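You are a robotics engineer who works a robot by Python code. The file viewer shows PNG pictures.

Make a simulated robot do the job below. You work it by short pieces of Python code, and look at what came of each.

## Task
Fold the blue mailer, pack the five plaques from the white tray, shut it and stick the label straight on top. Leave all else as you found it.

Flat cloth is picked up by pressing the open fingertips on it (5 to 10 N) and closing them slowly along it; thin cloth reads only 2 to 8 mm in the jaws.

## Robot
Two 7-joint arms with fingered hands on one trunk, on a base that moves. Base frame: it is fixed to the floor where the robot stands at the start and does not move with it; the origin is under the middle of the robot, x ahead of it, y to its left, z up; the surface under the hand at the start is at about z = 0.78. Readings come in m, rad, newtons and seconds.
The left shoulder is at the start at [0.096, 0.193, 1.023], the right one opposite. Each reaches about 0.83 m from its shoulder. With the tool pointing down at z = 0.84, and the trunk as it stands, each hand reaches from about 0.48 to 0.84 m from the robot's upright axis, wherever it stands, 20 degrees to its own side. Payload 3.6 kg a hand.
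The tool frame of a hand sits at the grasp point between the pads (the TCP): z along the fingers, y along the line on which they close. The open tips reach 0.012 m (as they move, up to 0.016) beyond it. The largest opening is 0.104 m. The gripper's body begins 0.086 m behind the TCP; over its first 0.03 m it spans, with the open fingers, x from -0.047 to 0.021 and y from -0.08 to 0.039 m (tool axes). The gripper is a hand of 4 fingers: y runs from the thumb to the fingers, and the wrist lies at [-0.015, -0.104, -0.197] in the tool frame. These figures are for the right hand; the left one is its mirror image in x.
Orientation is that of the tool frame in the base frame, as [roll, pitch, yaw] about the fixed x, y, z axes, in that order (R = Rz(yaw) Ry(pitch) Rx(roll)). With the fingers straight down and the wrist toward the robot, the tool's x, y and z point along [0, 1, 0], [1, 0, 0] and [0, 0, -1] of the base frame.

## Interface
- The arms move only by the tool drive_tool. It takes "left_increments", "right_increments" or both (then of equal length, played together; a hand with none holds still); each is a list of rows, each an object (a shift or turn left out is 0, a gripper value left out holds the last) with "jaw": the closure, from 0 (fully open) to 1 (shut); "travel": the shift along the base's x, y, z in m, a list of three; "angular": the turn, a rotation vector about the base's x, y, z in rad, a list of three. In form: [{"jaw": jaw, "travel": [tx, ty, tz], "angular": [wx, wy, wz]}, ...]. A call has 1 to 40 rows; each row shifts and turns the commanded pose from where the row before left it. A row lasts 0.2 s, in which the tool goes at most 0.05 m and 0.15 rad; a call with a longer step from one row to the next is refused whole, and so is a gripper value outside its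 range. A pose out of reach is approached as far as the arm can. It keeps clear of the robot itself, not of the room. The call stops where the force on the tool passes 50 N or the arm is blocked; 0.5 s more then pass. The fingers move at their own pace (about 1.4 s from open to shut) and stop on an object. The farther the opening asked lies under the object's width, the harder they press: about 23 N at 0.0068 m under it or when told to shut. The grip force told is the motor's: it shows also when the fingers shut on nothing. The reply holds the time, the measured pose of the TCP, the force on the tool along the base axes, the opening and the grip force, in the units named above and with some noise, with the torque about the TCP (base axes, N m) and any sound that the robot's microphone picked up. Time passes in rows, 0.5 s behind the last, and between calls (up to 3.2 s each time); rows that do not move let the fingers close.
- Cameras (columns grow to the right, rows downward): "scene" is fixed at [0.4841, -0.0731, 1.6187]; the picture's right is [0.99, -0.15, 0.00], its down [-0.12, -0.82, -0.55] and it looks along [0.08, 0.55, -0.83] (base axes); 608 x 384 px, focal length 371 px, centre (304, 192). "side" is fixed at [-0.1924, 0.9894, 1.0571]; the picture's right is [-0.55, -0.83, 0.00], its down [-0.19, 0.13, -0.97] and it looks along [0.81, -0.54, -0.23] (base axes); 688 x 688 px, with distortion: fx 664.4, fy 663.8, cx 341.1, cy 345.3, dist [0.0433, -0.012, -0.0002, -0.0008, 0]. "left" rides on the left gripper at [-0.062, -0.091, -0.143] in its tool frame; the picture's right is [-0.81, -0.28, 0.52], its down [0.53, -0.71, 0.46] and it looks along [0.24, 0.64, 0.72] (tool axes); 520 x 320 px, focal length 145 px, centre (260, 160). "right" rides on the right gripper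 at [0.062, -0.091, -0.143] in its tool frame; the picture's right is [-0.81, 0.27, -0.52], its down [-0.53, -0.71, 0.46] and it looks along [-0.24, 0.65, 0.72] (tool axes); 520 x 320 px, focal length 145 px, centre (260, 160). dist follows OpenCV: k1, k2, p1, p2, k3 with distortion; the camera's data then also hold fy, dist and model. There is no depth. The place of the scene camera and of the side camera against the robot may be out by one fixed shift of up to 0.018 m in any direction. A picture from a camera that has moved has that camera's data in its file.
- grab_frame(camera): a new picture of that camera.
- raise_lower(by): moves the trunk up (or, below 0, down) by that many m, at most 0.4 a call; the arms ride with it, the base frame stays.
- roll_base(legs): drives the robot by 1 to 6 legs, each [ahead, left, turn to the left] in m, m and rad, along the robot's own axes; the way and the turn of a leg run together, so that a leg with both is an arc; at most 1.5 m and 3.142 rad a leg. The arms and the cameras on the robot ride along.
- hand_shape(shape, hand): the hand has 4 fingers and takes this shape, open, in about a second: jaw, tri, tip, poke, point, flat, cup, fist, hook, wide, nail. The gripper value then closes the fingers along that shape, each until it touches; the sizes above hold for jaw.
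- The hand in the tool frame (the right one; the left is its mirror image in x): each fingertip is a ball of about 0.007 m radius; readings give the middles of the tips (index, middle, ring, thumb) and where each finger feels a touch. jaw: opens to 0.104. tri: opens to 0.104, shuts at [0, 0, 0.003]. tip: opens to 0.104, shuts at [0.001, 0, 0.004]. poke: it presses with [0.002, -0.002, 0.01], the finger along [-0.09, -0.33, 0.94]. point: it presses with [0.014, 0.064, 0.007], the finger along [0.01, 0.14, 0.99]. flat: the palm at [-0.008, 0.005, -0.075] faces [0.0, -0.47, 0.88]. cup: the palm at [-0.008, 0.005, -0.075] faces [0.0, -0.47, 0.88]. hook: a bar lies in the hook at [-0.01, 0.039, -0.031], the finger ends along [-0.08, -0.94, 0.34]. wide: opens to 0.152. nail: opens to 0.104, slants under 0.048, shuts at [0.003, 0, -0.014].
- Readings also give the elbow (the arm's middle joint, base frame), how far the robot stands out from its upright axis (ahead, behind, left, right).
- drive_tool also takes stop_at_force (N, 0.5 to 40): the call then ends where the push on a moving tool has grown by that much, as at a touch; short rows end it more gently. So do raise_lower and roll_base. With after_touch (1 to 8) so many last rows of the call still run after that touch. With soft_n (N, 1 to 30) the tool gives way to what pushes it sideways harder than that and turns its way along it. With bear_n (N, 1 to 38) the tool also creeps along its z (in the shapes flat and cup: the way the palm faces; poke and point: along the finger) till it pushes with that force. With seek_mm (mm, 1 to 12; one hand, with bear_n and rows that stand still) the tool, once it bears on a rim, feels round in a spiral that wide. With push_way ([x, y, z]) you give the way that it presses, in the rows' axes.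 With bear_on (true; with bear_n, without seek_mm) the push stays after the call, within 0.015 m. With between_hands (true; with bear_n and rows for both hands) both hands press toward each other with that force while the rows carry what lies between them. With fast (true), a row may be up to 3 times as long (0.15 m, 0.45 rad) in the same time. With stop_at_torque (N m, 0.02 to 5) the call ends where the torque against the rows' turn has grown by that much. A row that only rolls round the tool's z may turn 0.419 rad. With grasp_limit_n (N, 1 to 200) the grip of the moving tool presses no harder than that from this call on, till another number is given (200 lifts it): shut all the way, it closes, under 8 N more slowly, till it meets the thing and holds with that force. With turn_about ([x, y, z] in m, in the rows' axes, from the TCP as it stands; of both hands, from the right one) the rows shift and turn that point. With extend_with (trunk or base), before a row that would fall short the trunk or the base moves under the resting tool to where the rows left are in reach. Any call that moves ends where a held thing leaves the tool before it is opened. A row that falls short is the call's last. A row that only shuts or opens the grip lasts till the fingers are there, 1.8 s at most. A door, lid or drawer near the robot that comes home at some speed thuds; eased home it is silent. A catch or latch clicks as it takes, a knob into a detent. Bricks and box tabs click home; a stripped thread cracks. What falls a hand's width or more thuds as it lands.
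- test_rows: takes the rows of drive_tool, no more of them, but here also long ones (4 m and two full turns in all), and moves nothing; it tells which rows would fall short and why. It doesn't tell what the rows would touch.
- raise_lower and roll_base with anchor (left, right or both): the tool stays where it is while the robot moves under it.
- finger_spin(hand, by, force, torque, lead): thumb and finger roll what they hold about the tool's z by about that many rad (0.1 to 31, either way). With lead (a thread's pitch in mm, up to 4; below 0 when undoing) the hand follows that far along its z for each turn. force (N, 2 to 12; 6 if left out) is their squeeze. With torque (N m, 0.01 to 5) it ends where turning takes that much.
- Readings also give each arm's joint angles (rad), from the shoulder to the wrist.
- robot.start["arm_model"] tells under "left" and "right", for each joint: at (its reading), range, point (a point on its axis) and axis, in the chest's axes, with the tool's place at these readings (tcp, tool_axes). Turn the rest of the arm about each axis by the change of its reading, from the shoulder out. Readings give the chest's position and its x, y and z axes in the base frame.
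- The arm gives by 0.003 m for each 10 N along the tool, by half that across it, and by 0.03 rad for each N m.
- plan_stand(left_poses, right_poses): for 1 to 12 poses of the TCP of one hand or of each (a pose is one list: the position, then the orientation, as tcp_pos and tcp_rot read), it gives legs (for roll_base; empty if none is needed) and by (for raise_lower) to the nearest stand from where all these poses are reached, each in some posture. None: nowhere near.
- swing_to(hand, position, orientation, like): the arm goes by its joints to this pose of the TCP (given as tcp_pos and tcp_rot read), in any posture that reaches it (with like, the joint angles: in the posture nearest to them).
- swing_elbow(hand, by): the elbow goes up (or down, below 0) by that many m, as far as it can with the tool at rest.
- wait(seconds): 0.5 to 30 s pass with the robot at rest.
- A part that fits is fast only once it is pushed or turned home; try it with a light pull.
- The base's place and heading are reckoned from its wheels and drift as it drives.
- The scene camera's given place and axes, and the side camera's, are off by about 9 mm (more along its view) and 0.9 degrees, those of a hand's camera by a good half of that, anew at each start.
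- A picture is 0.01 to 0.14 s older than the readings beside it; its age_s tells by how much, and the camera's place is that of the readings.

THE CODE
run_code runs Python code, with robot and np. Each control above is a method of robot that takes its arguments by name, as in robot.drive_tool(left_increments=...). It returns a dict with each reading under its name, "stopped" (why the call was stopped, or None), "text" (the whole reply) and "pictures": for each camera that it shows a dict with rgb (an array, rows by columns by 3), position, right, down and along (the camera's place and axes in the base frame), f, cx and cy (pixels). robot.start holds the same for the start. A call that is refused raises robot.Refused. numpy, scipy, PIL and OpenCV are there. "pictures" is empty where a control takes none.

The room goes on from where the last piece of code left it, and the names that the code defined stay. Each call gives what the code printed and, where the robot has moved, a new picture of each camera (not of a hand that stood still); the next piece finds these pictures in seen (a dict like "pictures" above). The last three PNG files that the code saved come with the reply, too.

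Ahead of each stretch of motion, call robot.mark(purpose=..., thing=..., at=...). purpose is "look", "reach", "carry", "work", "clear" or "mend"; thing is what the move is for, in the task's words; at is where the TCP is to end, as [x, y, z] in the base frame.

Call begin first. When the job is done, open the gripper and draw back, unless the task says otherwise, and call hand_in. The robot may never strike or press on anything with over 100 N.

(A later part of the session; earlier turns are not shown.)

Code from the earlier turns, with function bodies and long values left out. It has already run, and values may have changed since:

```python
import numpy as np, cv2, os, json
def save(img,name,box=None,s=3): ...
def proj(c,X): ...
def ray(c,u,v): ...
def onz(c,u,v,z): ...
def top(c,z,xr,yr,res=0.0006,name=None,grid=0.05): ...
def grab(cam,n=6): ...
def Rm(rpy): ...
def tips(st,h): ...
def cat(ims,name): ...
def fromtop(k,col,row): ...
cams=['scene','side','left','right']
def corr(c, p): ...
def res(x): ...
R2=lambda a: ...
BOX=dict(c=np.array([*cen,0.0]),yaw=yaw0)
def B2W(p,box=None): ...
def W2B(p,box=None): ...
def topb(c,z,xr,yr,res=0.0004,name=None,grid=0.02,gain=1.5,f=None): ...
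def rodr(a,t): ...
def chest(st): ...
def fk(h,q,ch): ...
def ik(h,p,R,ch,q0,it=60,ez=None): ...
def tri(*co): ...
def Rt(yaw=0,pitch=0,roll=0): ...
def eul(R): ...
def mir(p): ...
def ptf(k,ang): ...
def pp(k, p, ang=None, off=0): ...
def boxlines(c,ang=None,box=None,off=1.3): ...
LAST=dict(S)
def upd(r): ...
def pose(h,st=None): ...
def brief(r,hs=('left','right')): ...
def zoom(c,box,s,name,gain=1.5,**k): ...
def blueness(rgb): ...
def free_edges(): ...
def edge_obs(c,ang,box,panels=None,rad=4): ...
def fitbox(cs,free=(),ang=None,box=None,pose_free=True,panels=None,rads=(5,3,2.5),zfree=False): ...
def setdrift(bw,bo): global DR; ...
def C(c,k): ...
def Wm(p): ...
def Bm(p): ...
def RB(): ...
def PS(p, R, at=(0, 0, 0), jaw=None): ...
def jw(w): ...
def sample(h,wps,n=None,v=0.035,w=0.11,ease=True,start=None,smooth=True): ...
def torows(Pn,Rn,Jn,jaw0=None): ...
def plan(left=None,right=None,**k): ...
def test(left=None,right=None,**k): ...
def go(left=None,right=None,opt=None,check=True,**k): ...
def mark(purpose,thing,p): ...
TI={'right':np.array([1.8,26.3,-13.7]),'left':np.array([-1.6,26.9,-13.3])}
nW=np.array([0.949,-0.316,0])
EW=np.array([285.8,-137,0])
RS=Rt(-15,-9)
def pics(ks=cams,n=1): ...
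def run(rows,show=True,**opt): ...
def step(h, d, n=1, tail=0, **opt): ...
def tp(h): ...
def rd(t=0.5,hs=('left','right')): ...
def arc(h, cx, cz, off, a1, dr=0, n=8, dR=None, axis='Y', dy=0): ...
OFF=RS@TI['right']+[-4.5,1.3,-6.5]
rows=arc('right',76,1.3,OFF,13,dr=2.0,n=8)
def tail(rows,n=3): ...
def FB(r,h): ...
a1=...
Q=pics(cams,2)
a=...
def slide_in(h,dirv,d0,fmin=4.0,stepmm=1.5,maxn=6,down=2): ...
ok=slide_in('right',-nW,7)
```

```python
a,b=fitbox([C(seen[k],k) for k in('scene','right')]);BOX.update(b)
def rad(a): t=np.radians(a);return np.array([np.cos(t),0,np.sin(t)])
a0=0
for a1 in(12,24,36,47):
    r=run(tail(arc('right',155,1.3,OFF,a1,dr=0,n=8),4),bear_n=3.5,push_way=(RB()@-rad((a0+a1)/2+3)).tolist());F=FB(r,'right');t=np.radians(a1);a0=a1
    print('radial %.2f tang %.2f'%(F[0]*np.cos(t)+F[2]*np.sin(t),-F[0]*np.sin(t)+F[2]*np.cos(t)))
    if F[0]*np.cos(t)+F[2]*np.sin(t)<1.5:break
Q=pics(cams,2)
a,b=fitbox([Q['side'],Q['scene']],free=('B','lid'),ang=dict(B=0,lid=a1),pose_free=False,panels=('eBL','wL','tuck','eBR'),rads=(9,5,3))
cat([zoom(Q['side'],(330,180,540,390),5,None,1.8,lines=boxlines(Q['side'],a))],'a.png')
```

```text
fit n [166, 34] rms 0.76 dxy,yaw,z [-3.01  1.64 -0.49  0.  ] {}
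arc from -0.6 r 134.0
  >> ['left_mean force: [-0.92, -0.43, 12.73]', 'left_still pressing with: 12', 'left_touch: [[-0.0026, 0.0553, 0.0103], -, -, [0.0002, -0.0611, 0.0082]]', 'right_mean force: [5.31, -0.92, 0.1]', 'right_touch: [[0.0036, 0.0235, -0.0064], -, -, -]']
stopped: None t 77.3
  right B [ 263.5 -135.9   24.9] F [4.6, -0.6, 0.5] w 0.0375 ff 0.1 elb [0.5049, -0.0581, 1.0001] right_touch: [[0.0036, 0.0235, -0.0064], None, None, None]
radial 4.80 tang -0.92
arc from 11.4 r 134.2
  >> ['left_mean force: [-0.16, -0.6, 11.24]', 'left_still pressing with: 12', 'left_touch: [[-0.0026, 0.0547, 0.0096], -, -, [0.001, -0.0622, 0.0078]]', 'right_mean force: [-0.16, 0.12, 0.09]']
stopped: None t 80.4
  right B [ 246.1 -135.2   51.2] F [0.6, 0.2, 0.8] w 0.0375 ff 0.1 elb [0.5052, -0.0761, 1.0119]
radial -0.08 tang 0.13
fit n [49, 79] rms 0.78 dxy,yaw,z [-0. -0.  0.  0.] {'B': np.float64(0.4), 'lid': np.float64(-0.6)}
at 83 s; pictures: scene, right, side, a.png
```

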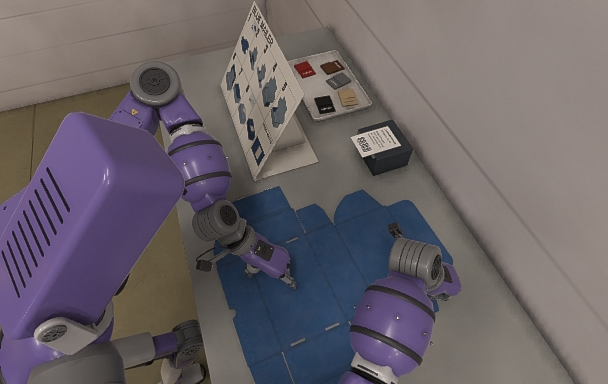

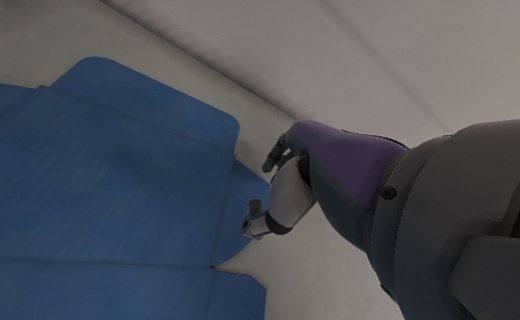

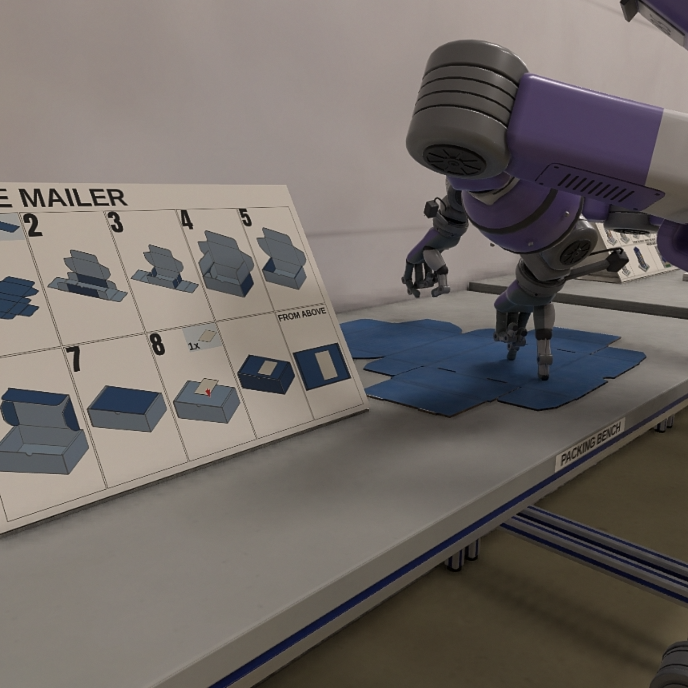

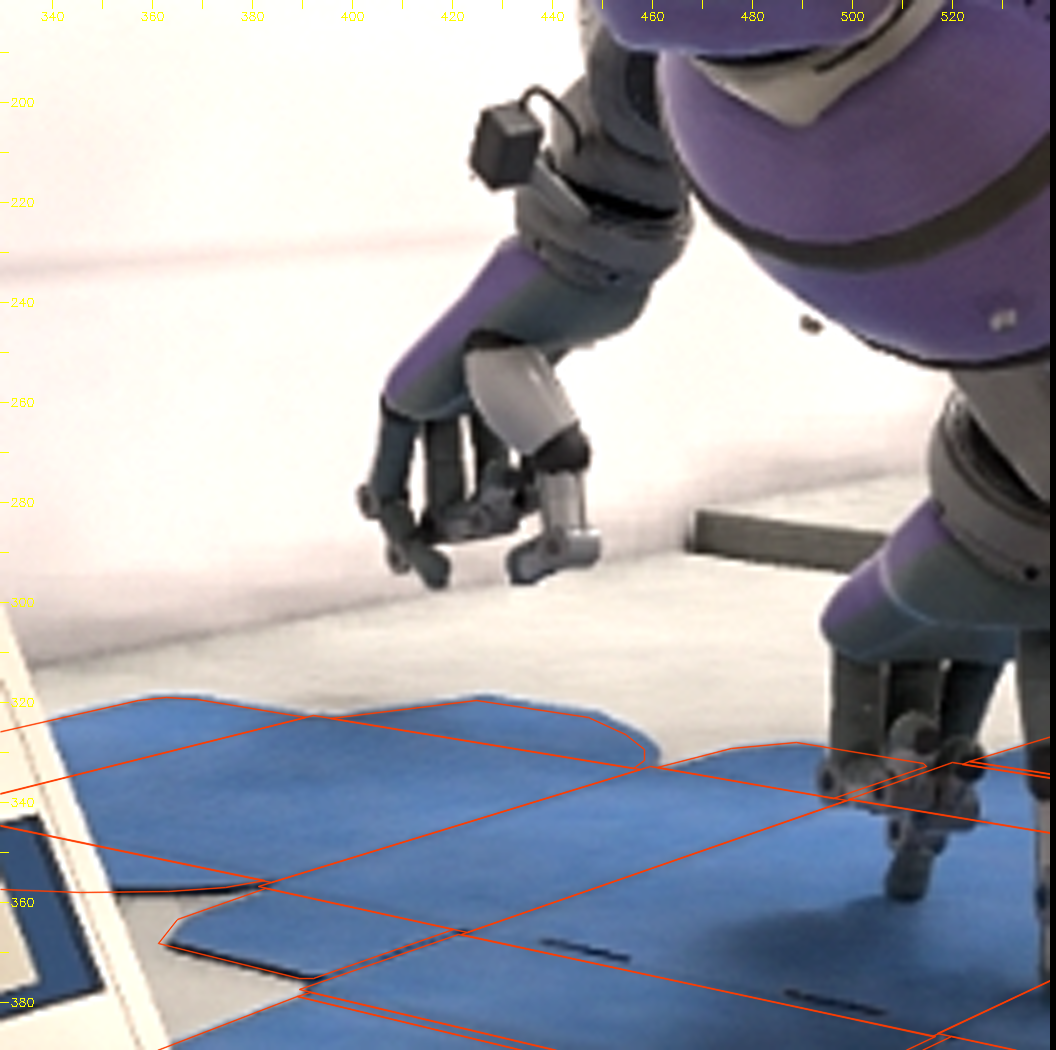

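```python
a,b=fitbox([Q[k] for k in('scene','right','left')]);BOX.update(b)
for k in('left','right','scene'):fitbox([Q[k]])
TO={'right':np.array([0.5,58,2.6]),'left':np.array([-0.7,57.7,2.7])}
THO=np.array([0.3,-59.3,2.0])
RS2=Rt(-15,-5)
mark('mend','blue mailer lid',PS(EW+nW*6+[0,0,7],RS2,TO['right']))
Rr=[PS(EW+nW*12+[0,0,40],RS2,TO['right'],jaw=0),PS(EW+nW*17+[0,0,12],RS2,TO['right'])]
print(test(None,[PS(EW+nW*6+[0,0,7],RS2,TO['right']),PS(EW+nW*8+[0,0,20],Rt(-15,-22),TO['right'])]))
r=go(None,Rr,v=0.012)
r=step('left',[0,0,0],6,bear_n=20,bear_on=True);print(tp('left'))
print(tp('right'))
r=step('right',[0,0,-4],3,tail=5,bear_n=2,push_way=[0,0,-1]);print(tp('right'))
r=step('right',-nW*6,5,tail=2,bear_n=2,push_way=[0,0,-1]);print(tp('right'),FB(r,'right'))
```

```text
fit n [158, 22, 150] rms 0.80 dxy,yaw,z [-3.   -2.1  -0.06  0.  ] {}
fit n [150] rms 0.62 dxy,yaw,z [ 0.14 -1.22  0.07  0.  ] {}
fit n [58] rms 0.63 dxy,yaw,z [ 5.93  1.64 -0.48  0.  ] {}
fit n [158] rms 0.39 dxy,yaw,z [-0.47  3.09 -0.19  0.  ] {}
5 rows: ['every row is in reach']
True
9 rows: ['every row is in reach']
  >> ['left_still pressing with: 12', 'left_touch: [[-0.0031, 0.0554, 0.0101], -, -, [0.0007, -0.0605, 0.0078]]']
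stopped: None t 86.2
  right B [ 247.1 -128.7   19.2] F [-0.4, -0.2, -0.8] w 0.097 ff 0.1 elb [0.503, -0.0887, 0.9925]
  >> ['left_mean force: [-0.64, 0.26, 18.68]', 'left_still pressing with: 20', 'left_touch: [[-0.0032, 0.0538, 0.0099], -, -, [0.0002, -0.0622, 0.0085]]', 'right_mean force: [-0.13, 0.1, 0.29]']
stopped: None t 87.8
  left B [-36.7  30.5  11.5] F [-1.3, 0.3, 20.0] w 0.0849 ff 0.0 elb [0.2716, 0.5485, 1.1058] left_touch: [[-0.0032, 0.0538, 0.0099], None, None, [0.0002, -0.0622, 0.0085]]
[[  0.2  -1.7   8.6]
 [-34.2  40.8  58.4]
 [-27.1  54.4  66.2]
 [-82.9  64.7   9.7]]
[[ 299.2 -140.6   13.7]
 [ 242.6 -136.5   68.6]
 [ 236.5 -151.8   75.4]
 [ 186.6 -112.    25.1]]
  >> ['left_mean force: [-0.43, 0.27, 19.76]', 'left_still pressing with: 20', 'left_touch: [[-0.0046, 0.0545, 0.0098], -, -, [-0.0006, -0.0617, 0.0082]]', 'right_mean force: [-0.37, -0.07, 1.36]', 'right_touch: [[0.0003, 0.06, 0.008], -, -, -]']
stopped: None t 90.1
  right B [ 245.9 -127.3   12.5] F [-0.9, 0.2, 1.1] w 0.0932 ff 0.0 elb [0.5018, -0.0842, 0.9908] right_touch: [[0.0003, 0.06, 0.008], None, None, None]
[[ 303.2 -142.6    5.9]
 [ 243.6 -136.3   59.9]
 [ 237.5 -151.5   66.7]
 [ 187.7 -111.7   16.3]]
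  >> ['left_mean force: [-0.97, 0.13, 19.75]', 'left_still pressing with: 20', 'left_touch: [[-0.003, 0.0554, 0.0097], -, -, [0.0001, -0.0615, 0.0088]]', 'right_mean force: [1.84, 0.17, 2.82]', 'right_touch: [[0.0012, 0.0566, 0.0071], -, -, -]']
stopped: None t 92.2
  right B [ 240.4 -126.1   12.7] F [4.2, 0.1, 3.5] w 0.0971 ff 0.1 elb [0.5024, -0.0927, 0.9887] right_touch: [[0.0012, 0.0566, 0.0071], None, None, None]
[[ 294.9 -139.8    5.1]
 [ 237.9 -135.2   60. ]
 [ 231.7 -150.5   66.8]
 [ 182.2 -110.5   16.3]] [ 1.82120281 -0.3126025   2.82      ]
at 92 s; pictures: scene, right, side
```

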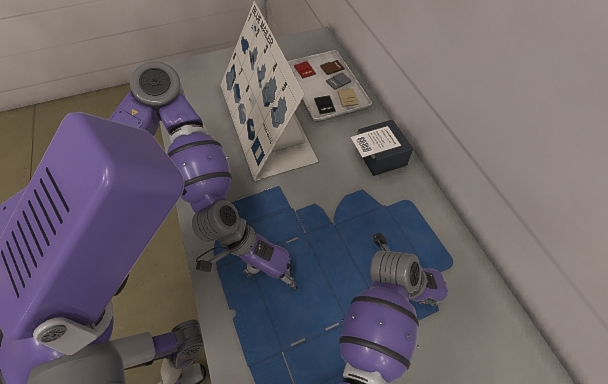

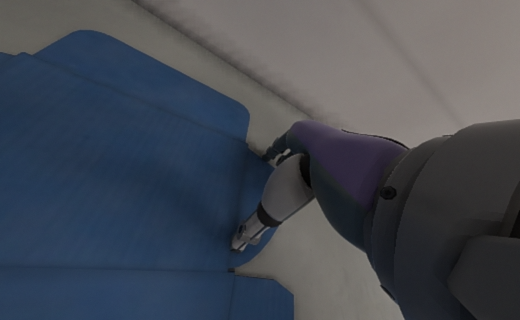

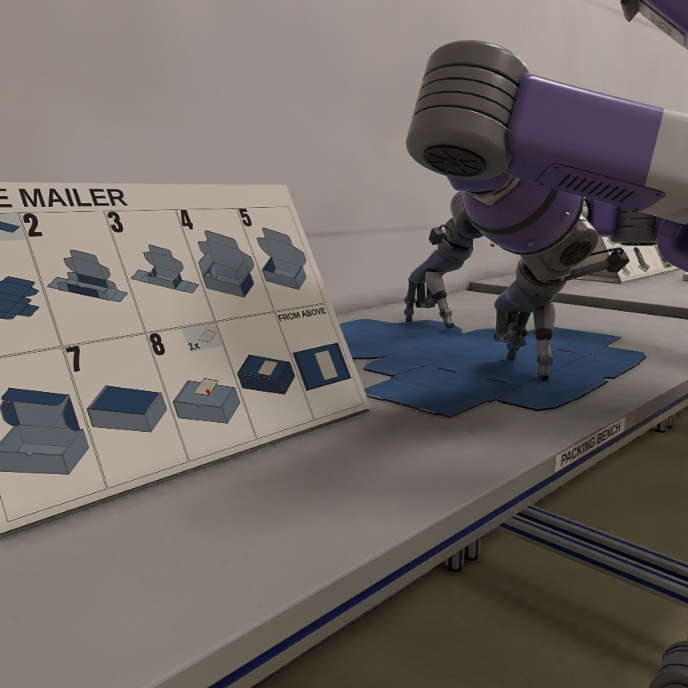

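```python
ok=slide_in('right',-nW,3,fmin=7);print(ok,tp('right')[0])
def tipnow(h,at): p,R=pose(h);return Bm(p+R@np.asarray(at)/1000)
if ok:
    mark('work','blue mailer lid',PS(EW+[0,0,25],Rt(-15,-20),TO['right']))
    p0=tipnow('right',TO['right']);e0=p0+[-5.2,1.7,-3.2];print(p0)
    W=[]
    for z,pt in((4,-10),(9,-15),(18,-20)):
        dR=Rt(-15,pt)@RS2.T;ang=z/134
        e=e0+[-134*(1-np.cos(ang))-0.5,0,z]
        W.append(PS(e+dR@(p0-e0),Rt(-15,pt),TO['right']))
    r=run(tail(plan(None,W,n=12,ease=False),4));F=FB(r,'right');print(F,r['right_fingertips'][0])
    Q=pics(('right','side'),2)
    cat([zoom(Q['right'],(220,110,300,210),7,None,3),zoom(Q['side'],(340,270,480,360),7,None,1.8)],'a.png')
```

```text
>> ['left_mean force: [-1.68, 0.47, 20.11]', 'left_still pressing with: 20', 'left_touch: [[-0.0031, 0.0555, 0.0103], -, -, [-0.0003, -0.0621, 0.0084]]', 'right_mean force: [6.79, 0.24, 3.54]', 'right_touch: [[0.0001, 0.0543, 0.0081], -, -, -]']
   slide [ 239.6 -126.2   14.9] [ 6.62 -1.53  3.54] w 0.0977 [[0.0001, 0.0543, 0.0081], None, None, None]
  >> ['left_mean force: [-1.51, 0.41, 20.01]', 'left_still pressing with: 20', 'left_touch: [[-0.0032, 0.0542, 0.0103], -, -, [-0.0018, -0.0622, 0.0083]]', 'right_mean force: [4.05, -0.13, 2.57]', 'right_touch: [[0.002, 0.0529, 0.0102], -, -, -]']
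   slide [ 236.9 -125.9   16.5] [ 3.88 -1.18  2.57] w 0.0956 [[0.002, 0.0529, 0.0102], None, None, None]
  >> ['left_mean force: [-1.0, -0.13, 20.03]', 'left_still pressing with: 20', 'left_touch: [[-0.004, 0.0542, 0.01], -, -, [-0.0004, -0.0624, 0.0079]]', 'right_mean force: [4.37, 0.16, 1.95]', 'right_touch: [[0.0024, 0.0563, 0.0088], -, -, -]']
   slide [ 234.8 -125.4   16. ] [ 4.26 -0.98  1.95] w 0.097 [[0.0024, 0.0563, 0.0088], None, None, None]
  >> ['left_mean force: [-1.81, 0.07, 20.29]', 'left_still pressing with: 20', 'left_touch: [[-0.0036, 0.0535, 0.0093], -, -, [0.0, -0.0626, 0.0076]]', 'right_mean force: [6.28, 0.15, 1.31]', 'right_touch: [[0.002, 0.058, 0.0088], -, -, -]']
   slide [ 233.5 -124.    16.2] [ 6.1  -1.48  1.31] w 0.0973 [[0.002, 0.058, 0.0088], None, None, None]
  >> ['left_mean force: [-1.3, 0.46, 20.27]', 'left_still pressing with: 20', 'left_touch: [[-0.0037, 0.0539, 0.0106], -, -, [0.0009, -0.0622, 0.0076]]', 'right_mean force: [5.92, -0.04, 1.97]', 'right_touch: [[0.0022, 0.0582, 0.0097], -, -, -]']
   slide [ 233.4 -124.    16.1] [ 5.71 -1.57  1.97] w 0.0969 [[0.0022, 0.0582, 0.0097], None, None, None]
  >> ['left_mean force: [-1.49, 0.13, 20.27]', 'left_still pressing with: 20', 'left_touch: [[-0.0039, 0.0543, 0.01], -, -, [0.0001, -0.0615, 0.0086]]', 'right_mean force: [6.26, -0.61, 1.79]', 'right_touch: [[0.0015, 0.0599, 0.0078], -, -, -]']
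   slide [ 232.9 -123.3   14.8] [ 5.89 -2.21  1.79] w 0.097 [[0.0015, 0.0599, 0.0078], None, None, None]
False [ 286.9 -138.1    6.8]
at 105 s; pictures: scene, right, side
```

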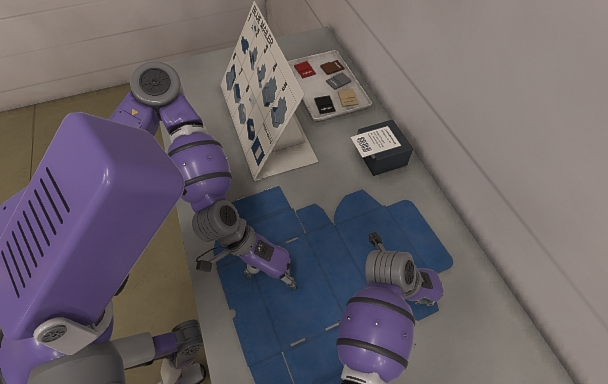

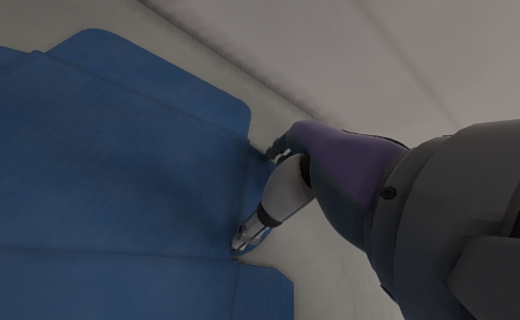

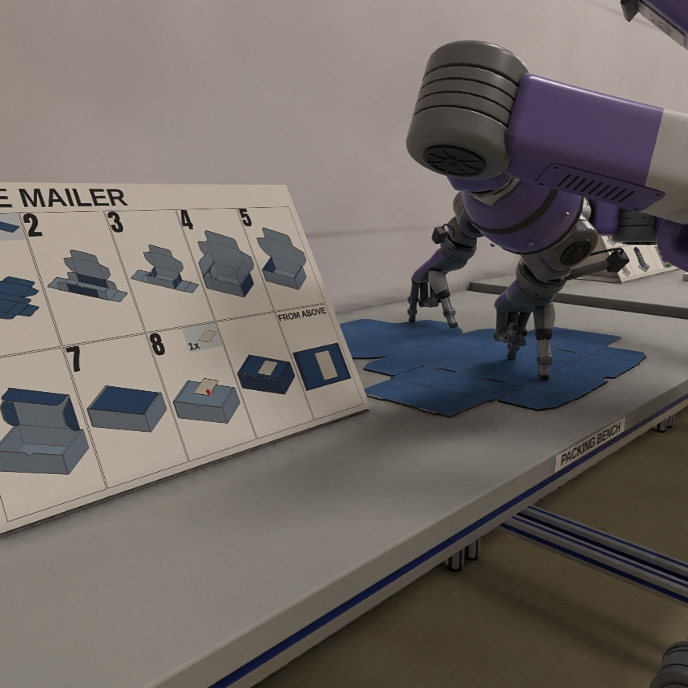

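```python
Q=pics(cams,4)
for k in('left','right','scene'):fitbox([Q[k]])
cat([zoom(Q['right'],(230,120,300,190),9,None,3,pts=proj(Q['right'],tips(LAST,'right'))),zoom(Q['side'],(395,295,465,340),12,None,1.8,pts=proj(Q['side'],tips(LAST,'right')))],'a.png')
cat([zoom(Q['left'],(170,60,260,130),12,None,2,pts=proj(Q['left'],tips(LAST,'right')))],'b.png')
print(LAST['right_fingertips'],LAST['right_moment'],LAST['right_force'],LAST['robot x, y, heading'])
```

```text
fit n [137] rms 0.54 dxy,yaw,z [-0.24 -1.69  0.11  0.  ] {}
fit n [49] rms 0.40 dxy,yaw,z [ 4.56  5.43 -0.9   0.  ] {}
fit n [178] rms 0.44 dxy,yaw,z [-0.39  2.7  -0.28  0.  ] {}
[[-0.0002, 0.0565, 0.0034], [-0.0092, -0.004, -0.0472], [-0.0255, -0.0066, -0.0539], [0.0001, -0.0603, 0.0014]] [-0.02, -0.2, -0.07] [6.0, -0.9, 2.7] [0.0495, 0.0942, 0.267]
at 111 s; pictures: a.png, b.png
```

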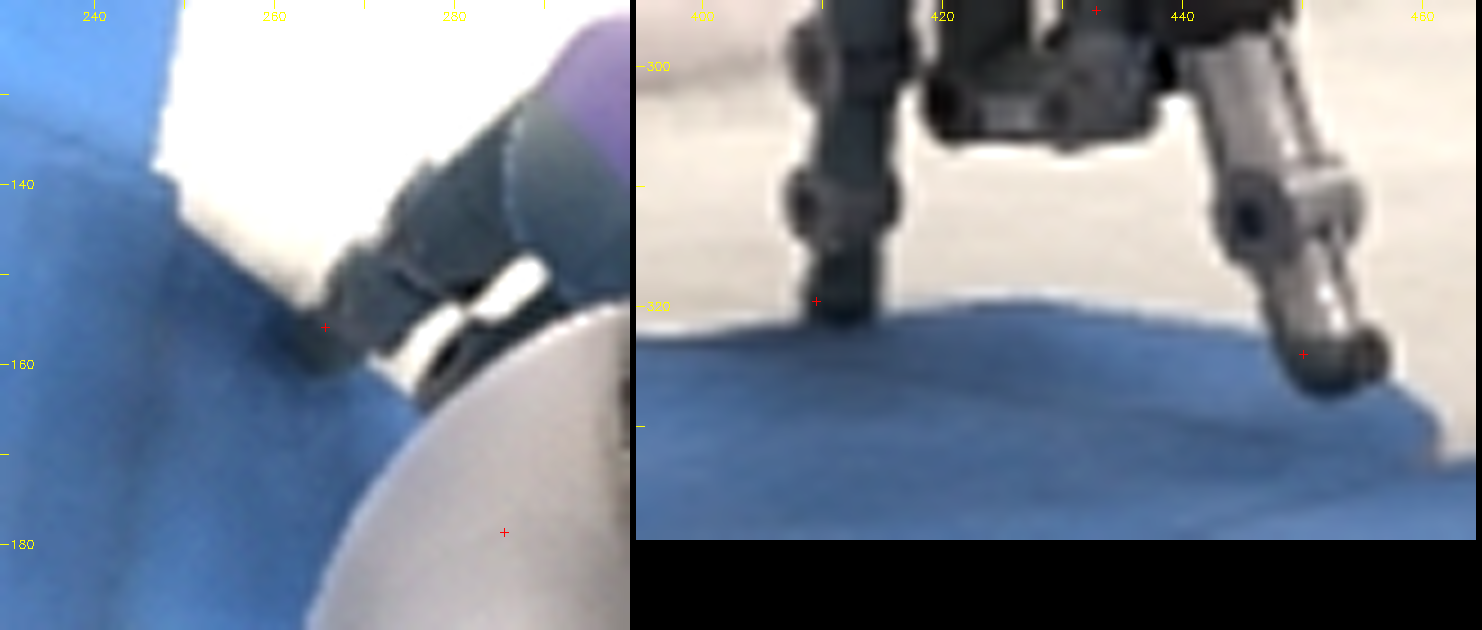

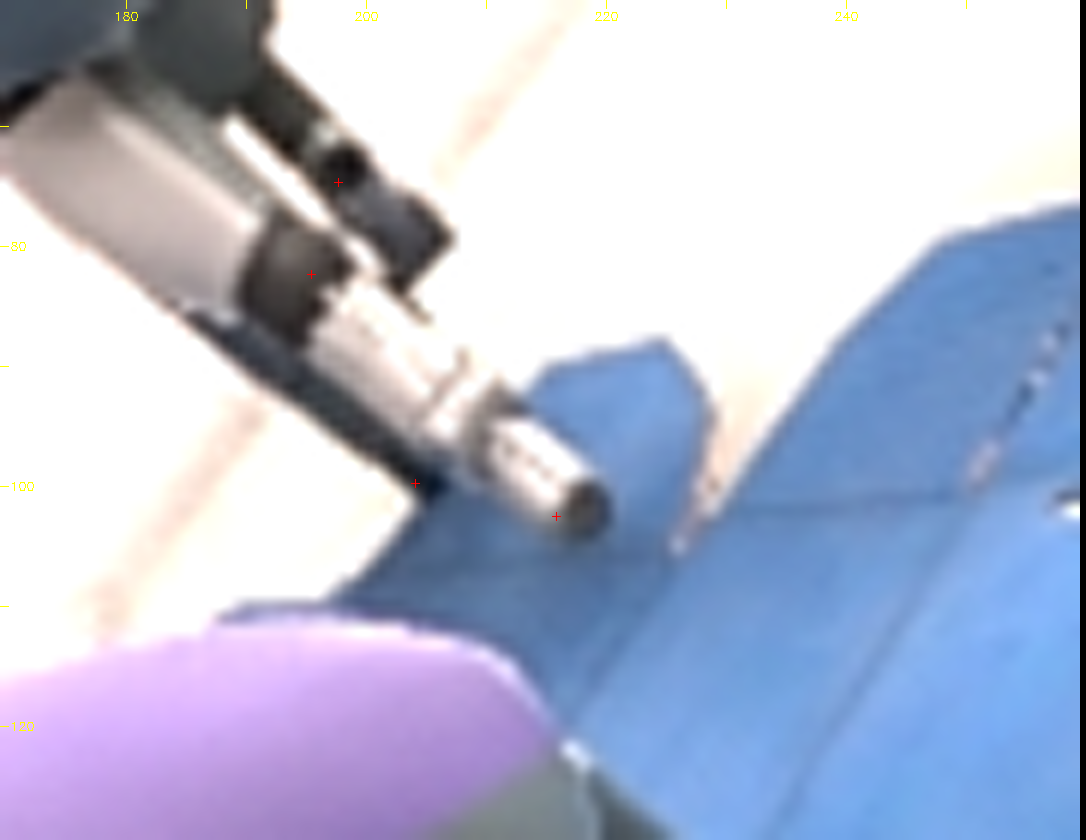

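```python
mark('mend','blue mailer lid',PS(EW+nW*6+[0,0,7],RS2,TO['right']))
p0=tipnow('right',TO['right'])
r=go(None,[PS(p0+nW*6+[0,0,5],RS2,TO['right']),PS(p0+nW*15+[0,0,4],RS2,TO['right']),PS(p0+nW*16+[0,0,0],RS2,TO['right'])],v=0.006,check=False)
r=step('right',[0,0,-1],1,tail=6,bear_n=1.5,push_way=[0,0,-1]);print(tp('right')[0])
r=step('right',[0,0,0.8],1,tail=3)
def push_in(h,dirv,d0,fmin=3.0,maxn=6):
    dirv=np.array(dirv,float);d=d0
    for i in range(maxn):
        r=step(h,dirv*d,max(2,int(d/1.5)),tail=4,show=False)
        F=FB(r,h);f=-F@dirv;print('   push',Bm(pose(h)[0]).round(1),F.round(2),'w',r[h+'_gripper_width'],r.get(h+'_touch'))
        if f>=fmin:return True
        d=float(np.clip((fmin+0.5-f)*0.7,1,2.5))
    return False
ok=push_in('right',-nW,4,3.0);print(ok,tp('right')[0])
Q=pics(('right','side'),2)
cat([zoom(Q['right'],(230,120,300,190),9,None,3,pts=proj(Q['right'],tips(LAST,'right'))),zoom(Q['side'],(395,295,465,340),12,None,1.8,pts=proj(Q['side'],tips(LAST,'right')))],'a.png')
```

```text
>> ['left_still pressing with: 20', 'left_touch: [[-0.0026, 0.0551, 0.0099], -, -, [0.0011, -0.0622, 0.0081]]']
stopped: None t 112.9
  right B [ 247.4 -128.2   15.4] F [0.0, 0.6, -0.2] w 0.0956 ff 0.1 elb [0.5015, -0.0859, 0.9924]
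  >> ['left_mean force: [-1.37, 0.68, 19.72]', 'left_still pressing with: 20', 'left_touch: [[-0.0038, 0.0552, 0.01], -, -, [0.0003, -0.0618, 0.0078]]', 'right_mean force: [-0.18, -0.15, 1.06]', 'right_touch: [[-0.0001, 0.0592, 0.0083], -, -, -]']
stopped: None t 115.0
  right B [ 246.9 -127.8   12.2] F [0.4, 0.1, 1.7] w 0.0942 ff 0.0 elb [0.504, -0.0879, 0.9867] right_touch: [[-0.0001, 0.0592, 0.0083], None, None, None]
[ 302.1 -141.5    4.5]
  >> ['left_mean force: [-2.58, 1.97, 20.36]', 'left_still pressing with: 20', 'left_touch: [[-0.0034, 0.0559, 0.0097], -, -, [-0.0001, -0.0612, 0.0082]]', 'right_mean force: [0.55, -0.37, 0.96]', 'right_touch: [[0.0033, 0.0602, 0.0076], -, -, -]']
stopped: None t 116.4
  right B [ 247.1 -127.5   13.6] F [0.8, 0.0, 2.8] w 0.0954 ff 0.0 elb [0.5017, -0.089, 0.9923] right_touch: [[0.0033, 0.0602, 0.0076], None, None, None]
  >> ['left_mean force: [-1.44, 0.84, 19.96]', 'left_still pressing with: 20', 'left_touch: [[-0.003, 0.0547, 0.0093], -, -, [0.0001, -0.0621, 0.0081]]', 'right_mean force: [3.86, 0.48, 2.55]', 'right_touch: [[0.0, 0.0499, 0.0073], -, -, -]']
   push [ 243.5 -127.6   15.6] [ 3.85 -0.54  2.55] w 0.0965 [[0.0, 0.0499, 0.0073], None, None, None]
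True [ 294.5 -141.3    7. ]
at 120 s; pictures: scene, right, side, a.png
```

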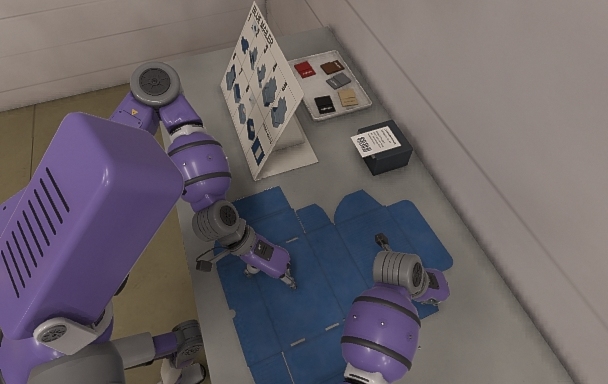

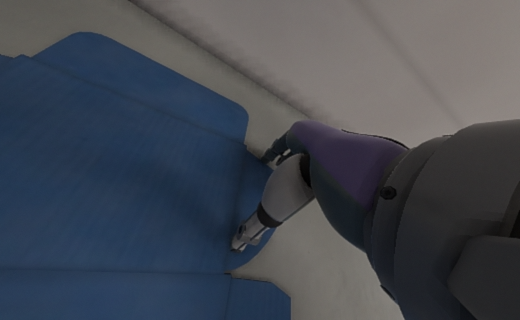

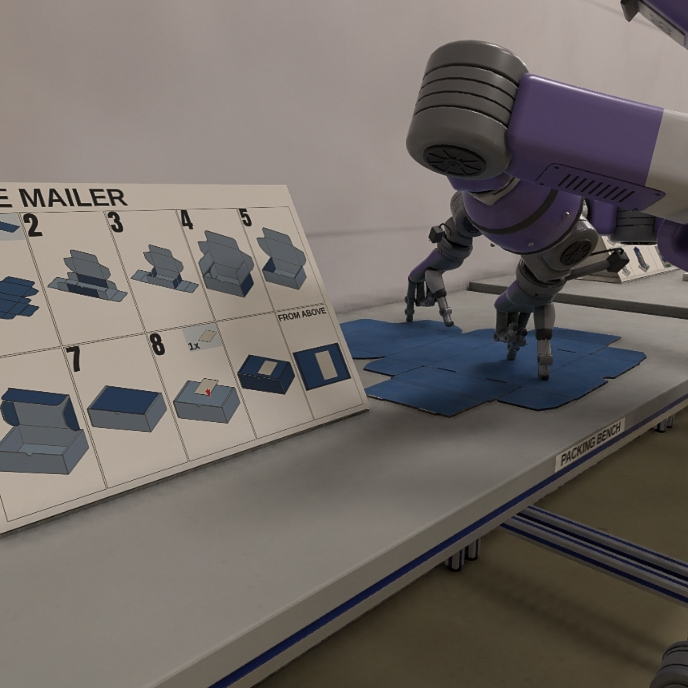

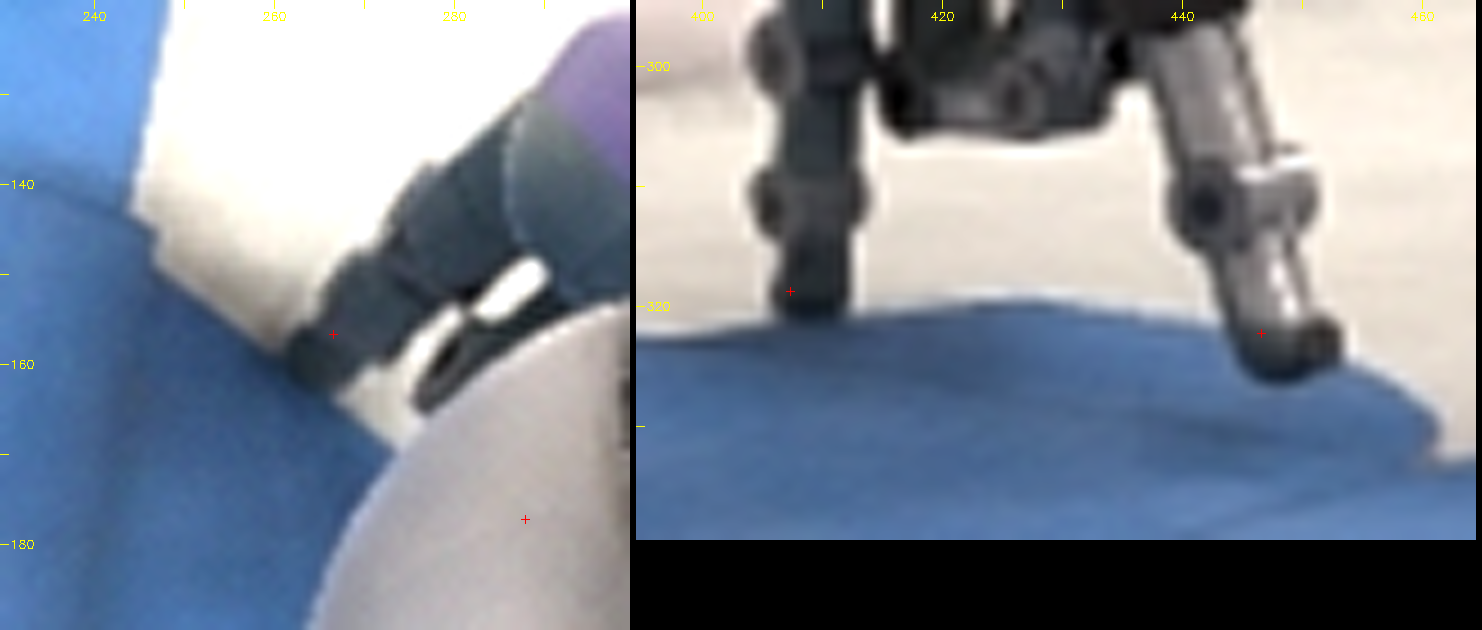

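```python
mark('work','blue mailer lid',PS(EW+[0,0,25],Rt(-15,-20),TO['right']))
TIP=np.array([0.3,56,3.3])
p0=tipnow('right',TIP);e0=p0+[-5.2,1.7,-3.8];print(p0)
W=[]
for z,pt in((4,-9),(10,-14),(20,-20)):
    dR=Rt(-15,pt)@RS2.T;ang=z/134
    e=e0+[-134*(1-np.cos(ang))-min(z/4,1.5),0,z]
    W.append(PS(e+dR@(p0-e0),Rt(-15,pt),TIP))
r=run(tail(plan(None,W,n=10,ease=False),4));F=FB(r,'right');print(F,r['right_fingertips'][0],tp('right')[0])
Q=pics(('right','side'),1)
cat([zoom(Q['right'],(220,110,300,210),7,None,3),zoom(Q['side'],(340,270,480,360),7,None,1.8)],'a.png')
```

```text
[ 297.31946113 -141.25381139    7.46751508]
  >> ['left_mean force: [-1.33, 1.23, 19.75]', 'left_still pressing with: 20', 'left_touch: [[-0.0028, 0.0559, 0.0105], -, -, [-0.0003, -0.0619, 0.0083]]', 'right_mean force: [-0.07, -0.04, -0.1]']
stopped: None t 123.6
  right B [ 244.6 -127.1   45.9] F [0.5, -0.7, 0.8] w 0.0919 ff 0.0 elb [0.5083, -0.0305, 1.0196]
[-0.07797413 -0.02049475 -0.1       ] [0.0004, 0.0582, 0.0013] [ 296.9 -140.9   24.4]
at 124 s; pictures: scene, right, side, a.png
```

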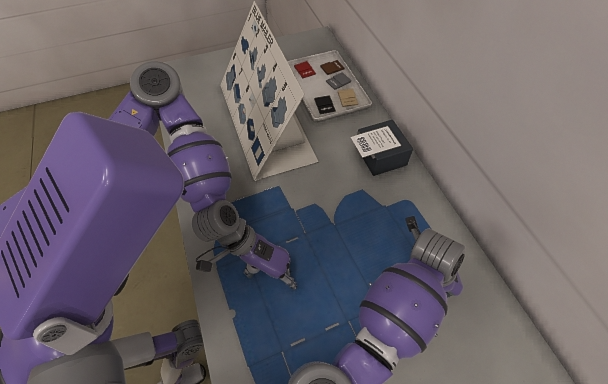

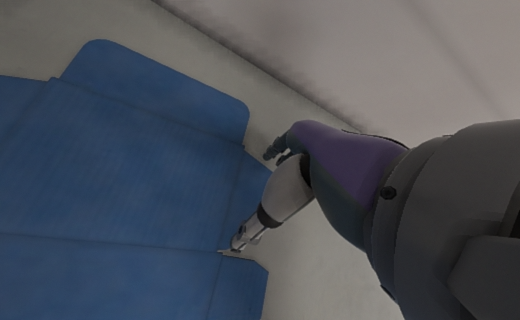

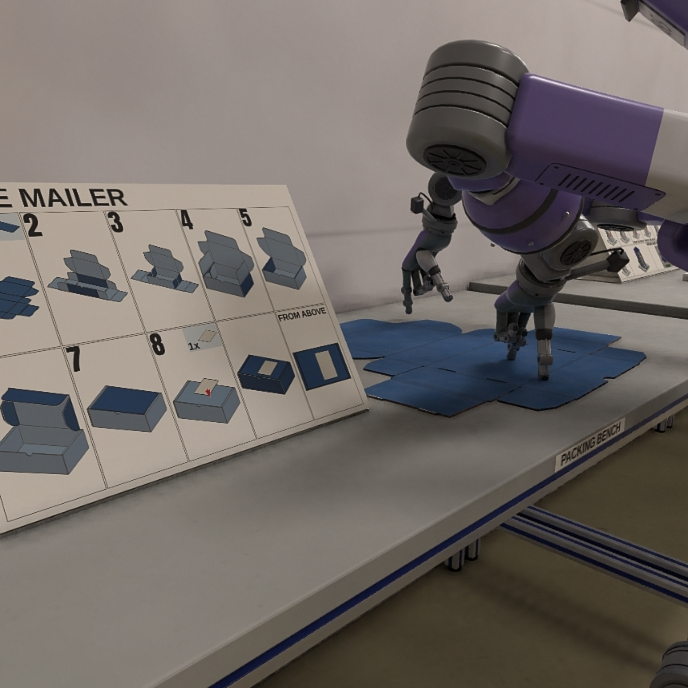

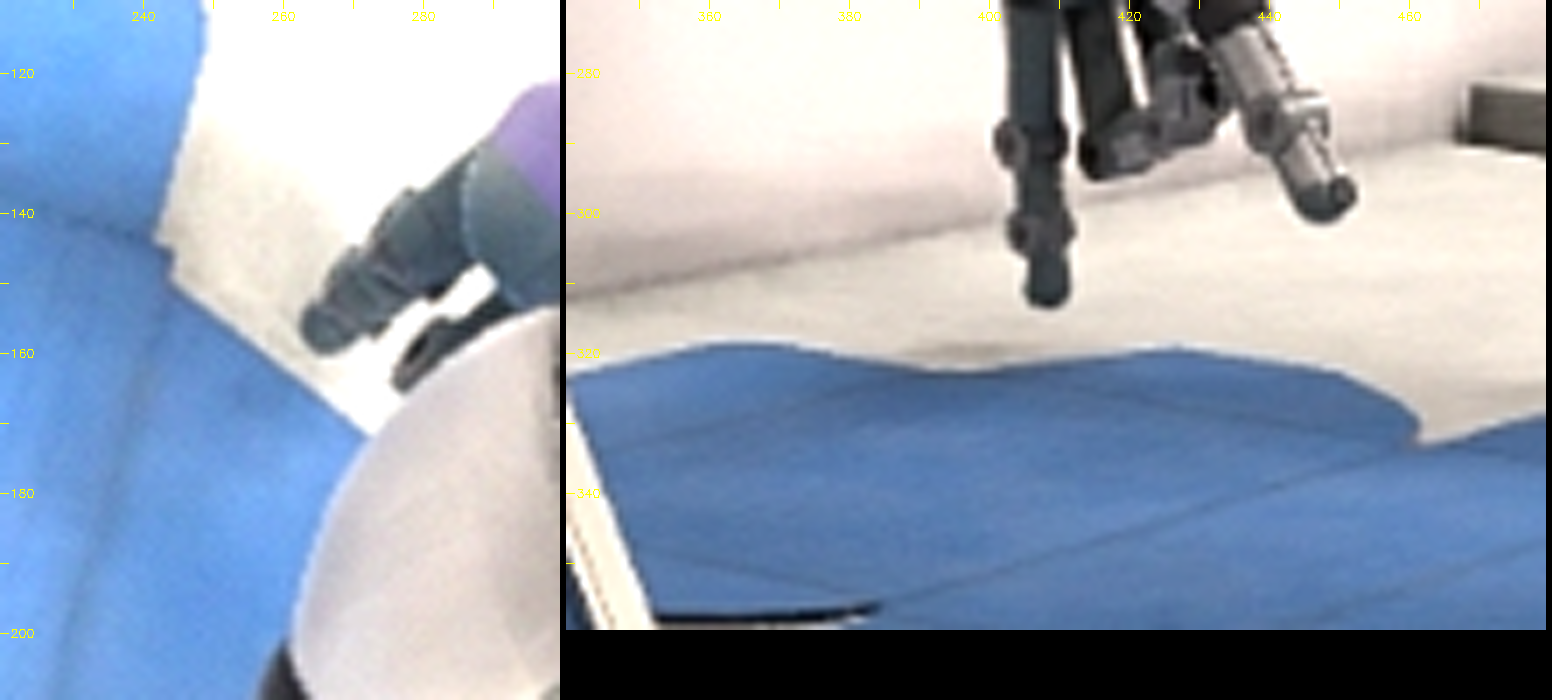

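```python
RS3=Rt(-15,-20);TIP=TO['right']
mark('mend','blue mailer lid',PS([294,-141,7],RS3,TIP))
r=go(None,[PS([302,-142.5,18],RS3,TIP),PS([304,-143,9],RS3,TIP)],v=0.008,check=False)
r=step('right',[0,0,-1],1,tail=7,bear_n=1.5,push_way=[0,0,-1]);print(tp('right')[0])
ok=push_in('right',-nW+[0,0,0.15],5,5.0);print(ok,tp('right')[0],LAST['right_fingertips'][0])
if ok:
    mark('work','blue mailer lid',PS([290,-141,25],RS3,TIP))
    v=[(-0.6,0.2,1.2)]*5+[(-0.4,0.1,2)]*5
    r=run(tail({'right_increments':[dict(travel=(RB()@np.array(d)/1000).tolist()) for d in v]},4));print(FB(r,'right'),r['right_fingertips'][0],tp('right')[0])
Q=pics(('right','side'),1)
cat([zoom(Q['right'],(220,110,300,210),7,None,3),zoom(Q['side'],(340,270,480,360),7,None,1.8)],'a.png')
```

```text
>> ['left_still pressing with: 20', 'left_touch: [[-0.0034, 0.0549, 0.0103], -, -, [-0.0002, -0.0621, 0.0082]]', 'right_touch: [[0.0044, 0.0644, 0.0062], -, -, -]']
stopped: None t 126.0
  right B [ 252.6 -131.5   29.7] F [0.1, -0.2, 0.4] w 0.0919 ff 0.1 elb [0.4993, -0.0171, 1.0127] right_touch: [[0.0044, 0.0644, 0.0062], None, None, None]
  >> ['left_mean force: [-1.56, 1.09, 19.91]', 'left_still pressing with: 20', 'left_touch: [[-0.004, 0.0551, 0.0099], -, -, [-0.0004, -0.0618, 0.0075]]', 'right_mean force: [-0.09, 0.37, 1.64]', 'right_touch: [[0.003, 0.0592, 0.0094], -, -, -]']
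stopped: None t 128.3
  right B [ 252.6 -131.8   29.3] F [-0.1, 0.2, 1.6] w 0.0967 ff 0.0 elb [0.5013, -0.0205, 1.0121] right_touch: [[0.003, 0.0592, 0.0094], None, None, None]
[ 299.  -144.6    7.4]
  >> ['left_mean force: [-1.19, 0.92, 19.75]', 'left_still pressing with: 20', 'left_touch: [[-0.0024, 0.0554, 0.0096], -, -, [0.0004, -0.0613, 0.0074]]', 'right_mean force: [1.44, 0.07, 1.75]', 'right_touch: [[-0.0001, 0.0503, 0.01], -, -, -]']
   push [ 246.9 -130.    28.6] [ 1.41 -0.31  1.75] w 0.0945 [[-0.0001, 0.0503, 0.01], None, None, None]
  >> ['left_mean force: [-0.07, 0.57, 19.44]', 'left_still pressing with: 20', 'left_touch: [[-0.004, 0.0551, 0.0099], -, -, [0.0001, -0.063, 0.0078]]', 'right_mean force: [1.4, -1.44, 1.8]', 'right_touch: [[0.0006, 0.0524, 0.0098], -, -, -]']
   push [ 245.2 -128.6   30. ] [ 0.98 -1.75  1.8 ] w 0.0913 [[0.0006, 0.0524, 0.0098], None, None, None]
  >> ['left_mean force: [-0.43, 0.44, 19.72]', 'left_still pressing with: 20', 'left_touch: [[-0.0034, 0.0547, 0.0101], -, -, [-0.0003, -0.0618, 0.0086]]', 'right_mean force: [2.51, -0.5, 0.96]', 'right_touch: [[0.0026, 0.0549, 0.0106], -, -, -]']
   push [ 243.2 -128.4   29.6] [ 2.29 -1.13  0.96] w 0.0912 [[0.0026, 0.0549, 0.0106], None, None, None]
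  >> ['left_mean force: [-1.83, 1.15, 20.44]', 'left_still pressing with: 20', 'left_touch: [[-0.003, 0.0556, 0.0102], -, -, [-0.0001, -0.0624, 0.0079]]', 'right_mean force: [3.91, -0.84, 0.52]', 'right_touch: [[0.0026, 0.0571, 0.0101], -, -, -]']
   push [ 241.9 -127.2   29.9] [ 3.56 -1.82  0.52] w 0.0918 [[0.0026, 0.0571, 0.0101], None, None, None]
  >> ['left_mean force: [-1.11, 0.84, 20.42]', 'left_still pressing with: 20', 'left_touch: [[-0.0033, 0.0554, 0.0096], -, -, [-0.0002, -0.0618, 0.0083]]', 'right_mean force: [4.69, -0.81, 0.49]', 'right_touch: [[0.0031, 0.0576, 0.0094], -, -, -]']
   push [ 241.4 -127.2   30. ] [ 4.32 -2.    0.49] w 0.0922 [[0.0031, 0.0576, 0.0094], None, None, None]
  >> ['left_mean force: [-0.49, -0.16, 20.03]', 'left_still pressing with: 20', 'left_touch: [[-0.0033, 0.0553, 0.0103], -, -, [0.0002, -0.0632, 0.0077]]', 'right_mean force: [5.1, -0.05, 0.19]', 'right_touch: [[0.0028, 0.0577, 0.0083], -, -, -]']
   push [ 239.7 -127.    31.4] [ 4.91 -1.37  0.19] w 0.0926 [[0.0028, 0.0577, 0.0083], None, None, None]
True [ 286.3 -139.3   10.4] [0.0003, 0.0524, 0.0035]
  >> ['left_mean force: [-1.21, 0.1, 20.14]', 'left_still pressing with: 20', 'left_touch: [[-0.0044, 0.0547, 0.0099], -, -, [0.0002, -0.0622, 0.0078]]', 'right_mean force: [6.53, -0.24, -0.28]', 'right_touch: [[0.0031, 0.0611, 0.0081], -, -, -]']
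stopped: None t 141.8
  right B [ 235.3 -126.2   46.3] F [6.0, -0.7, -1.1] w 0.0926 ff 0.0 elb [0.5061, -0.0479, 1.0164] right_touch: [[0.0031, 0.0611, 0.0081], None, None, None]
[ 6.24476369 -1.92390915 -0.28      ] [0.0002, 0.0559, 0.0034] [ 285.  -139.6   24.3]
at 143 s; pictures: scene, right, side, a.png
```

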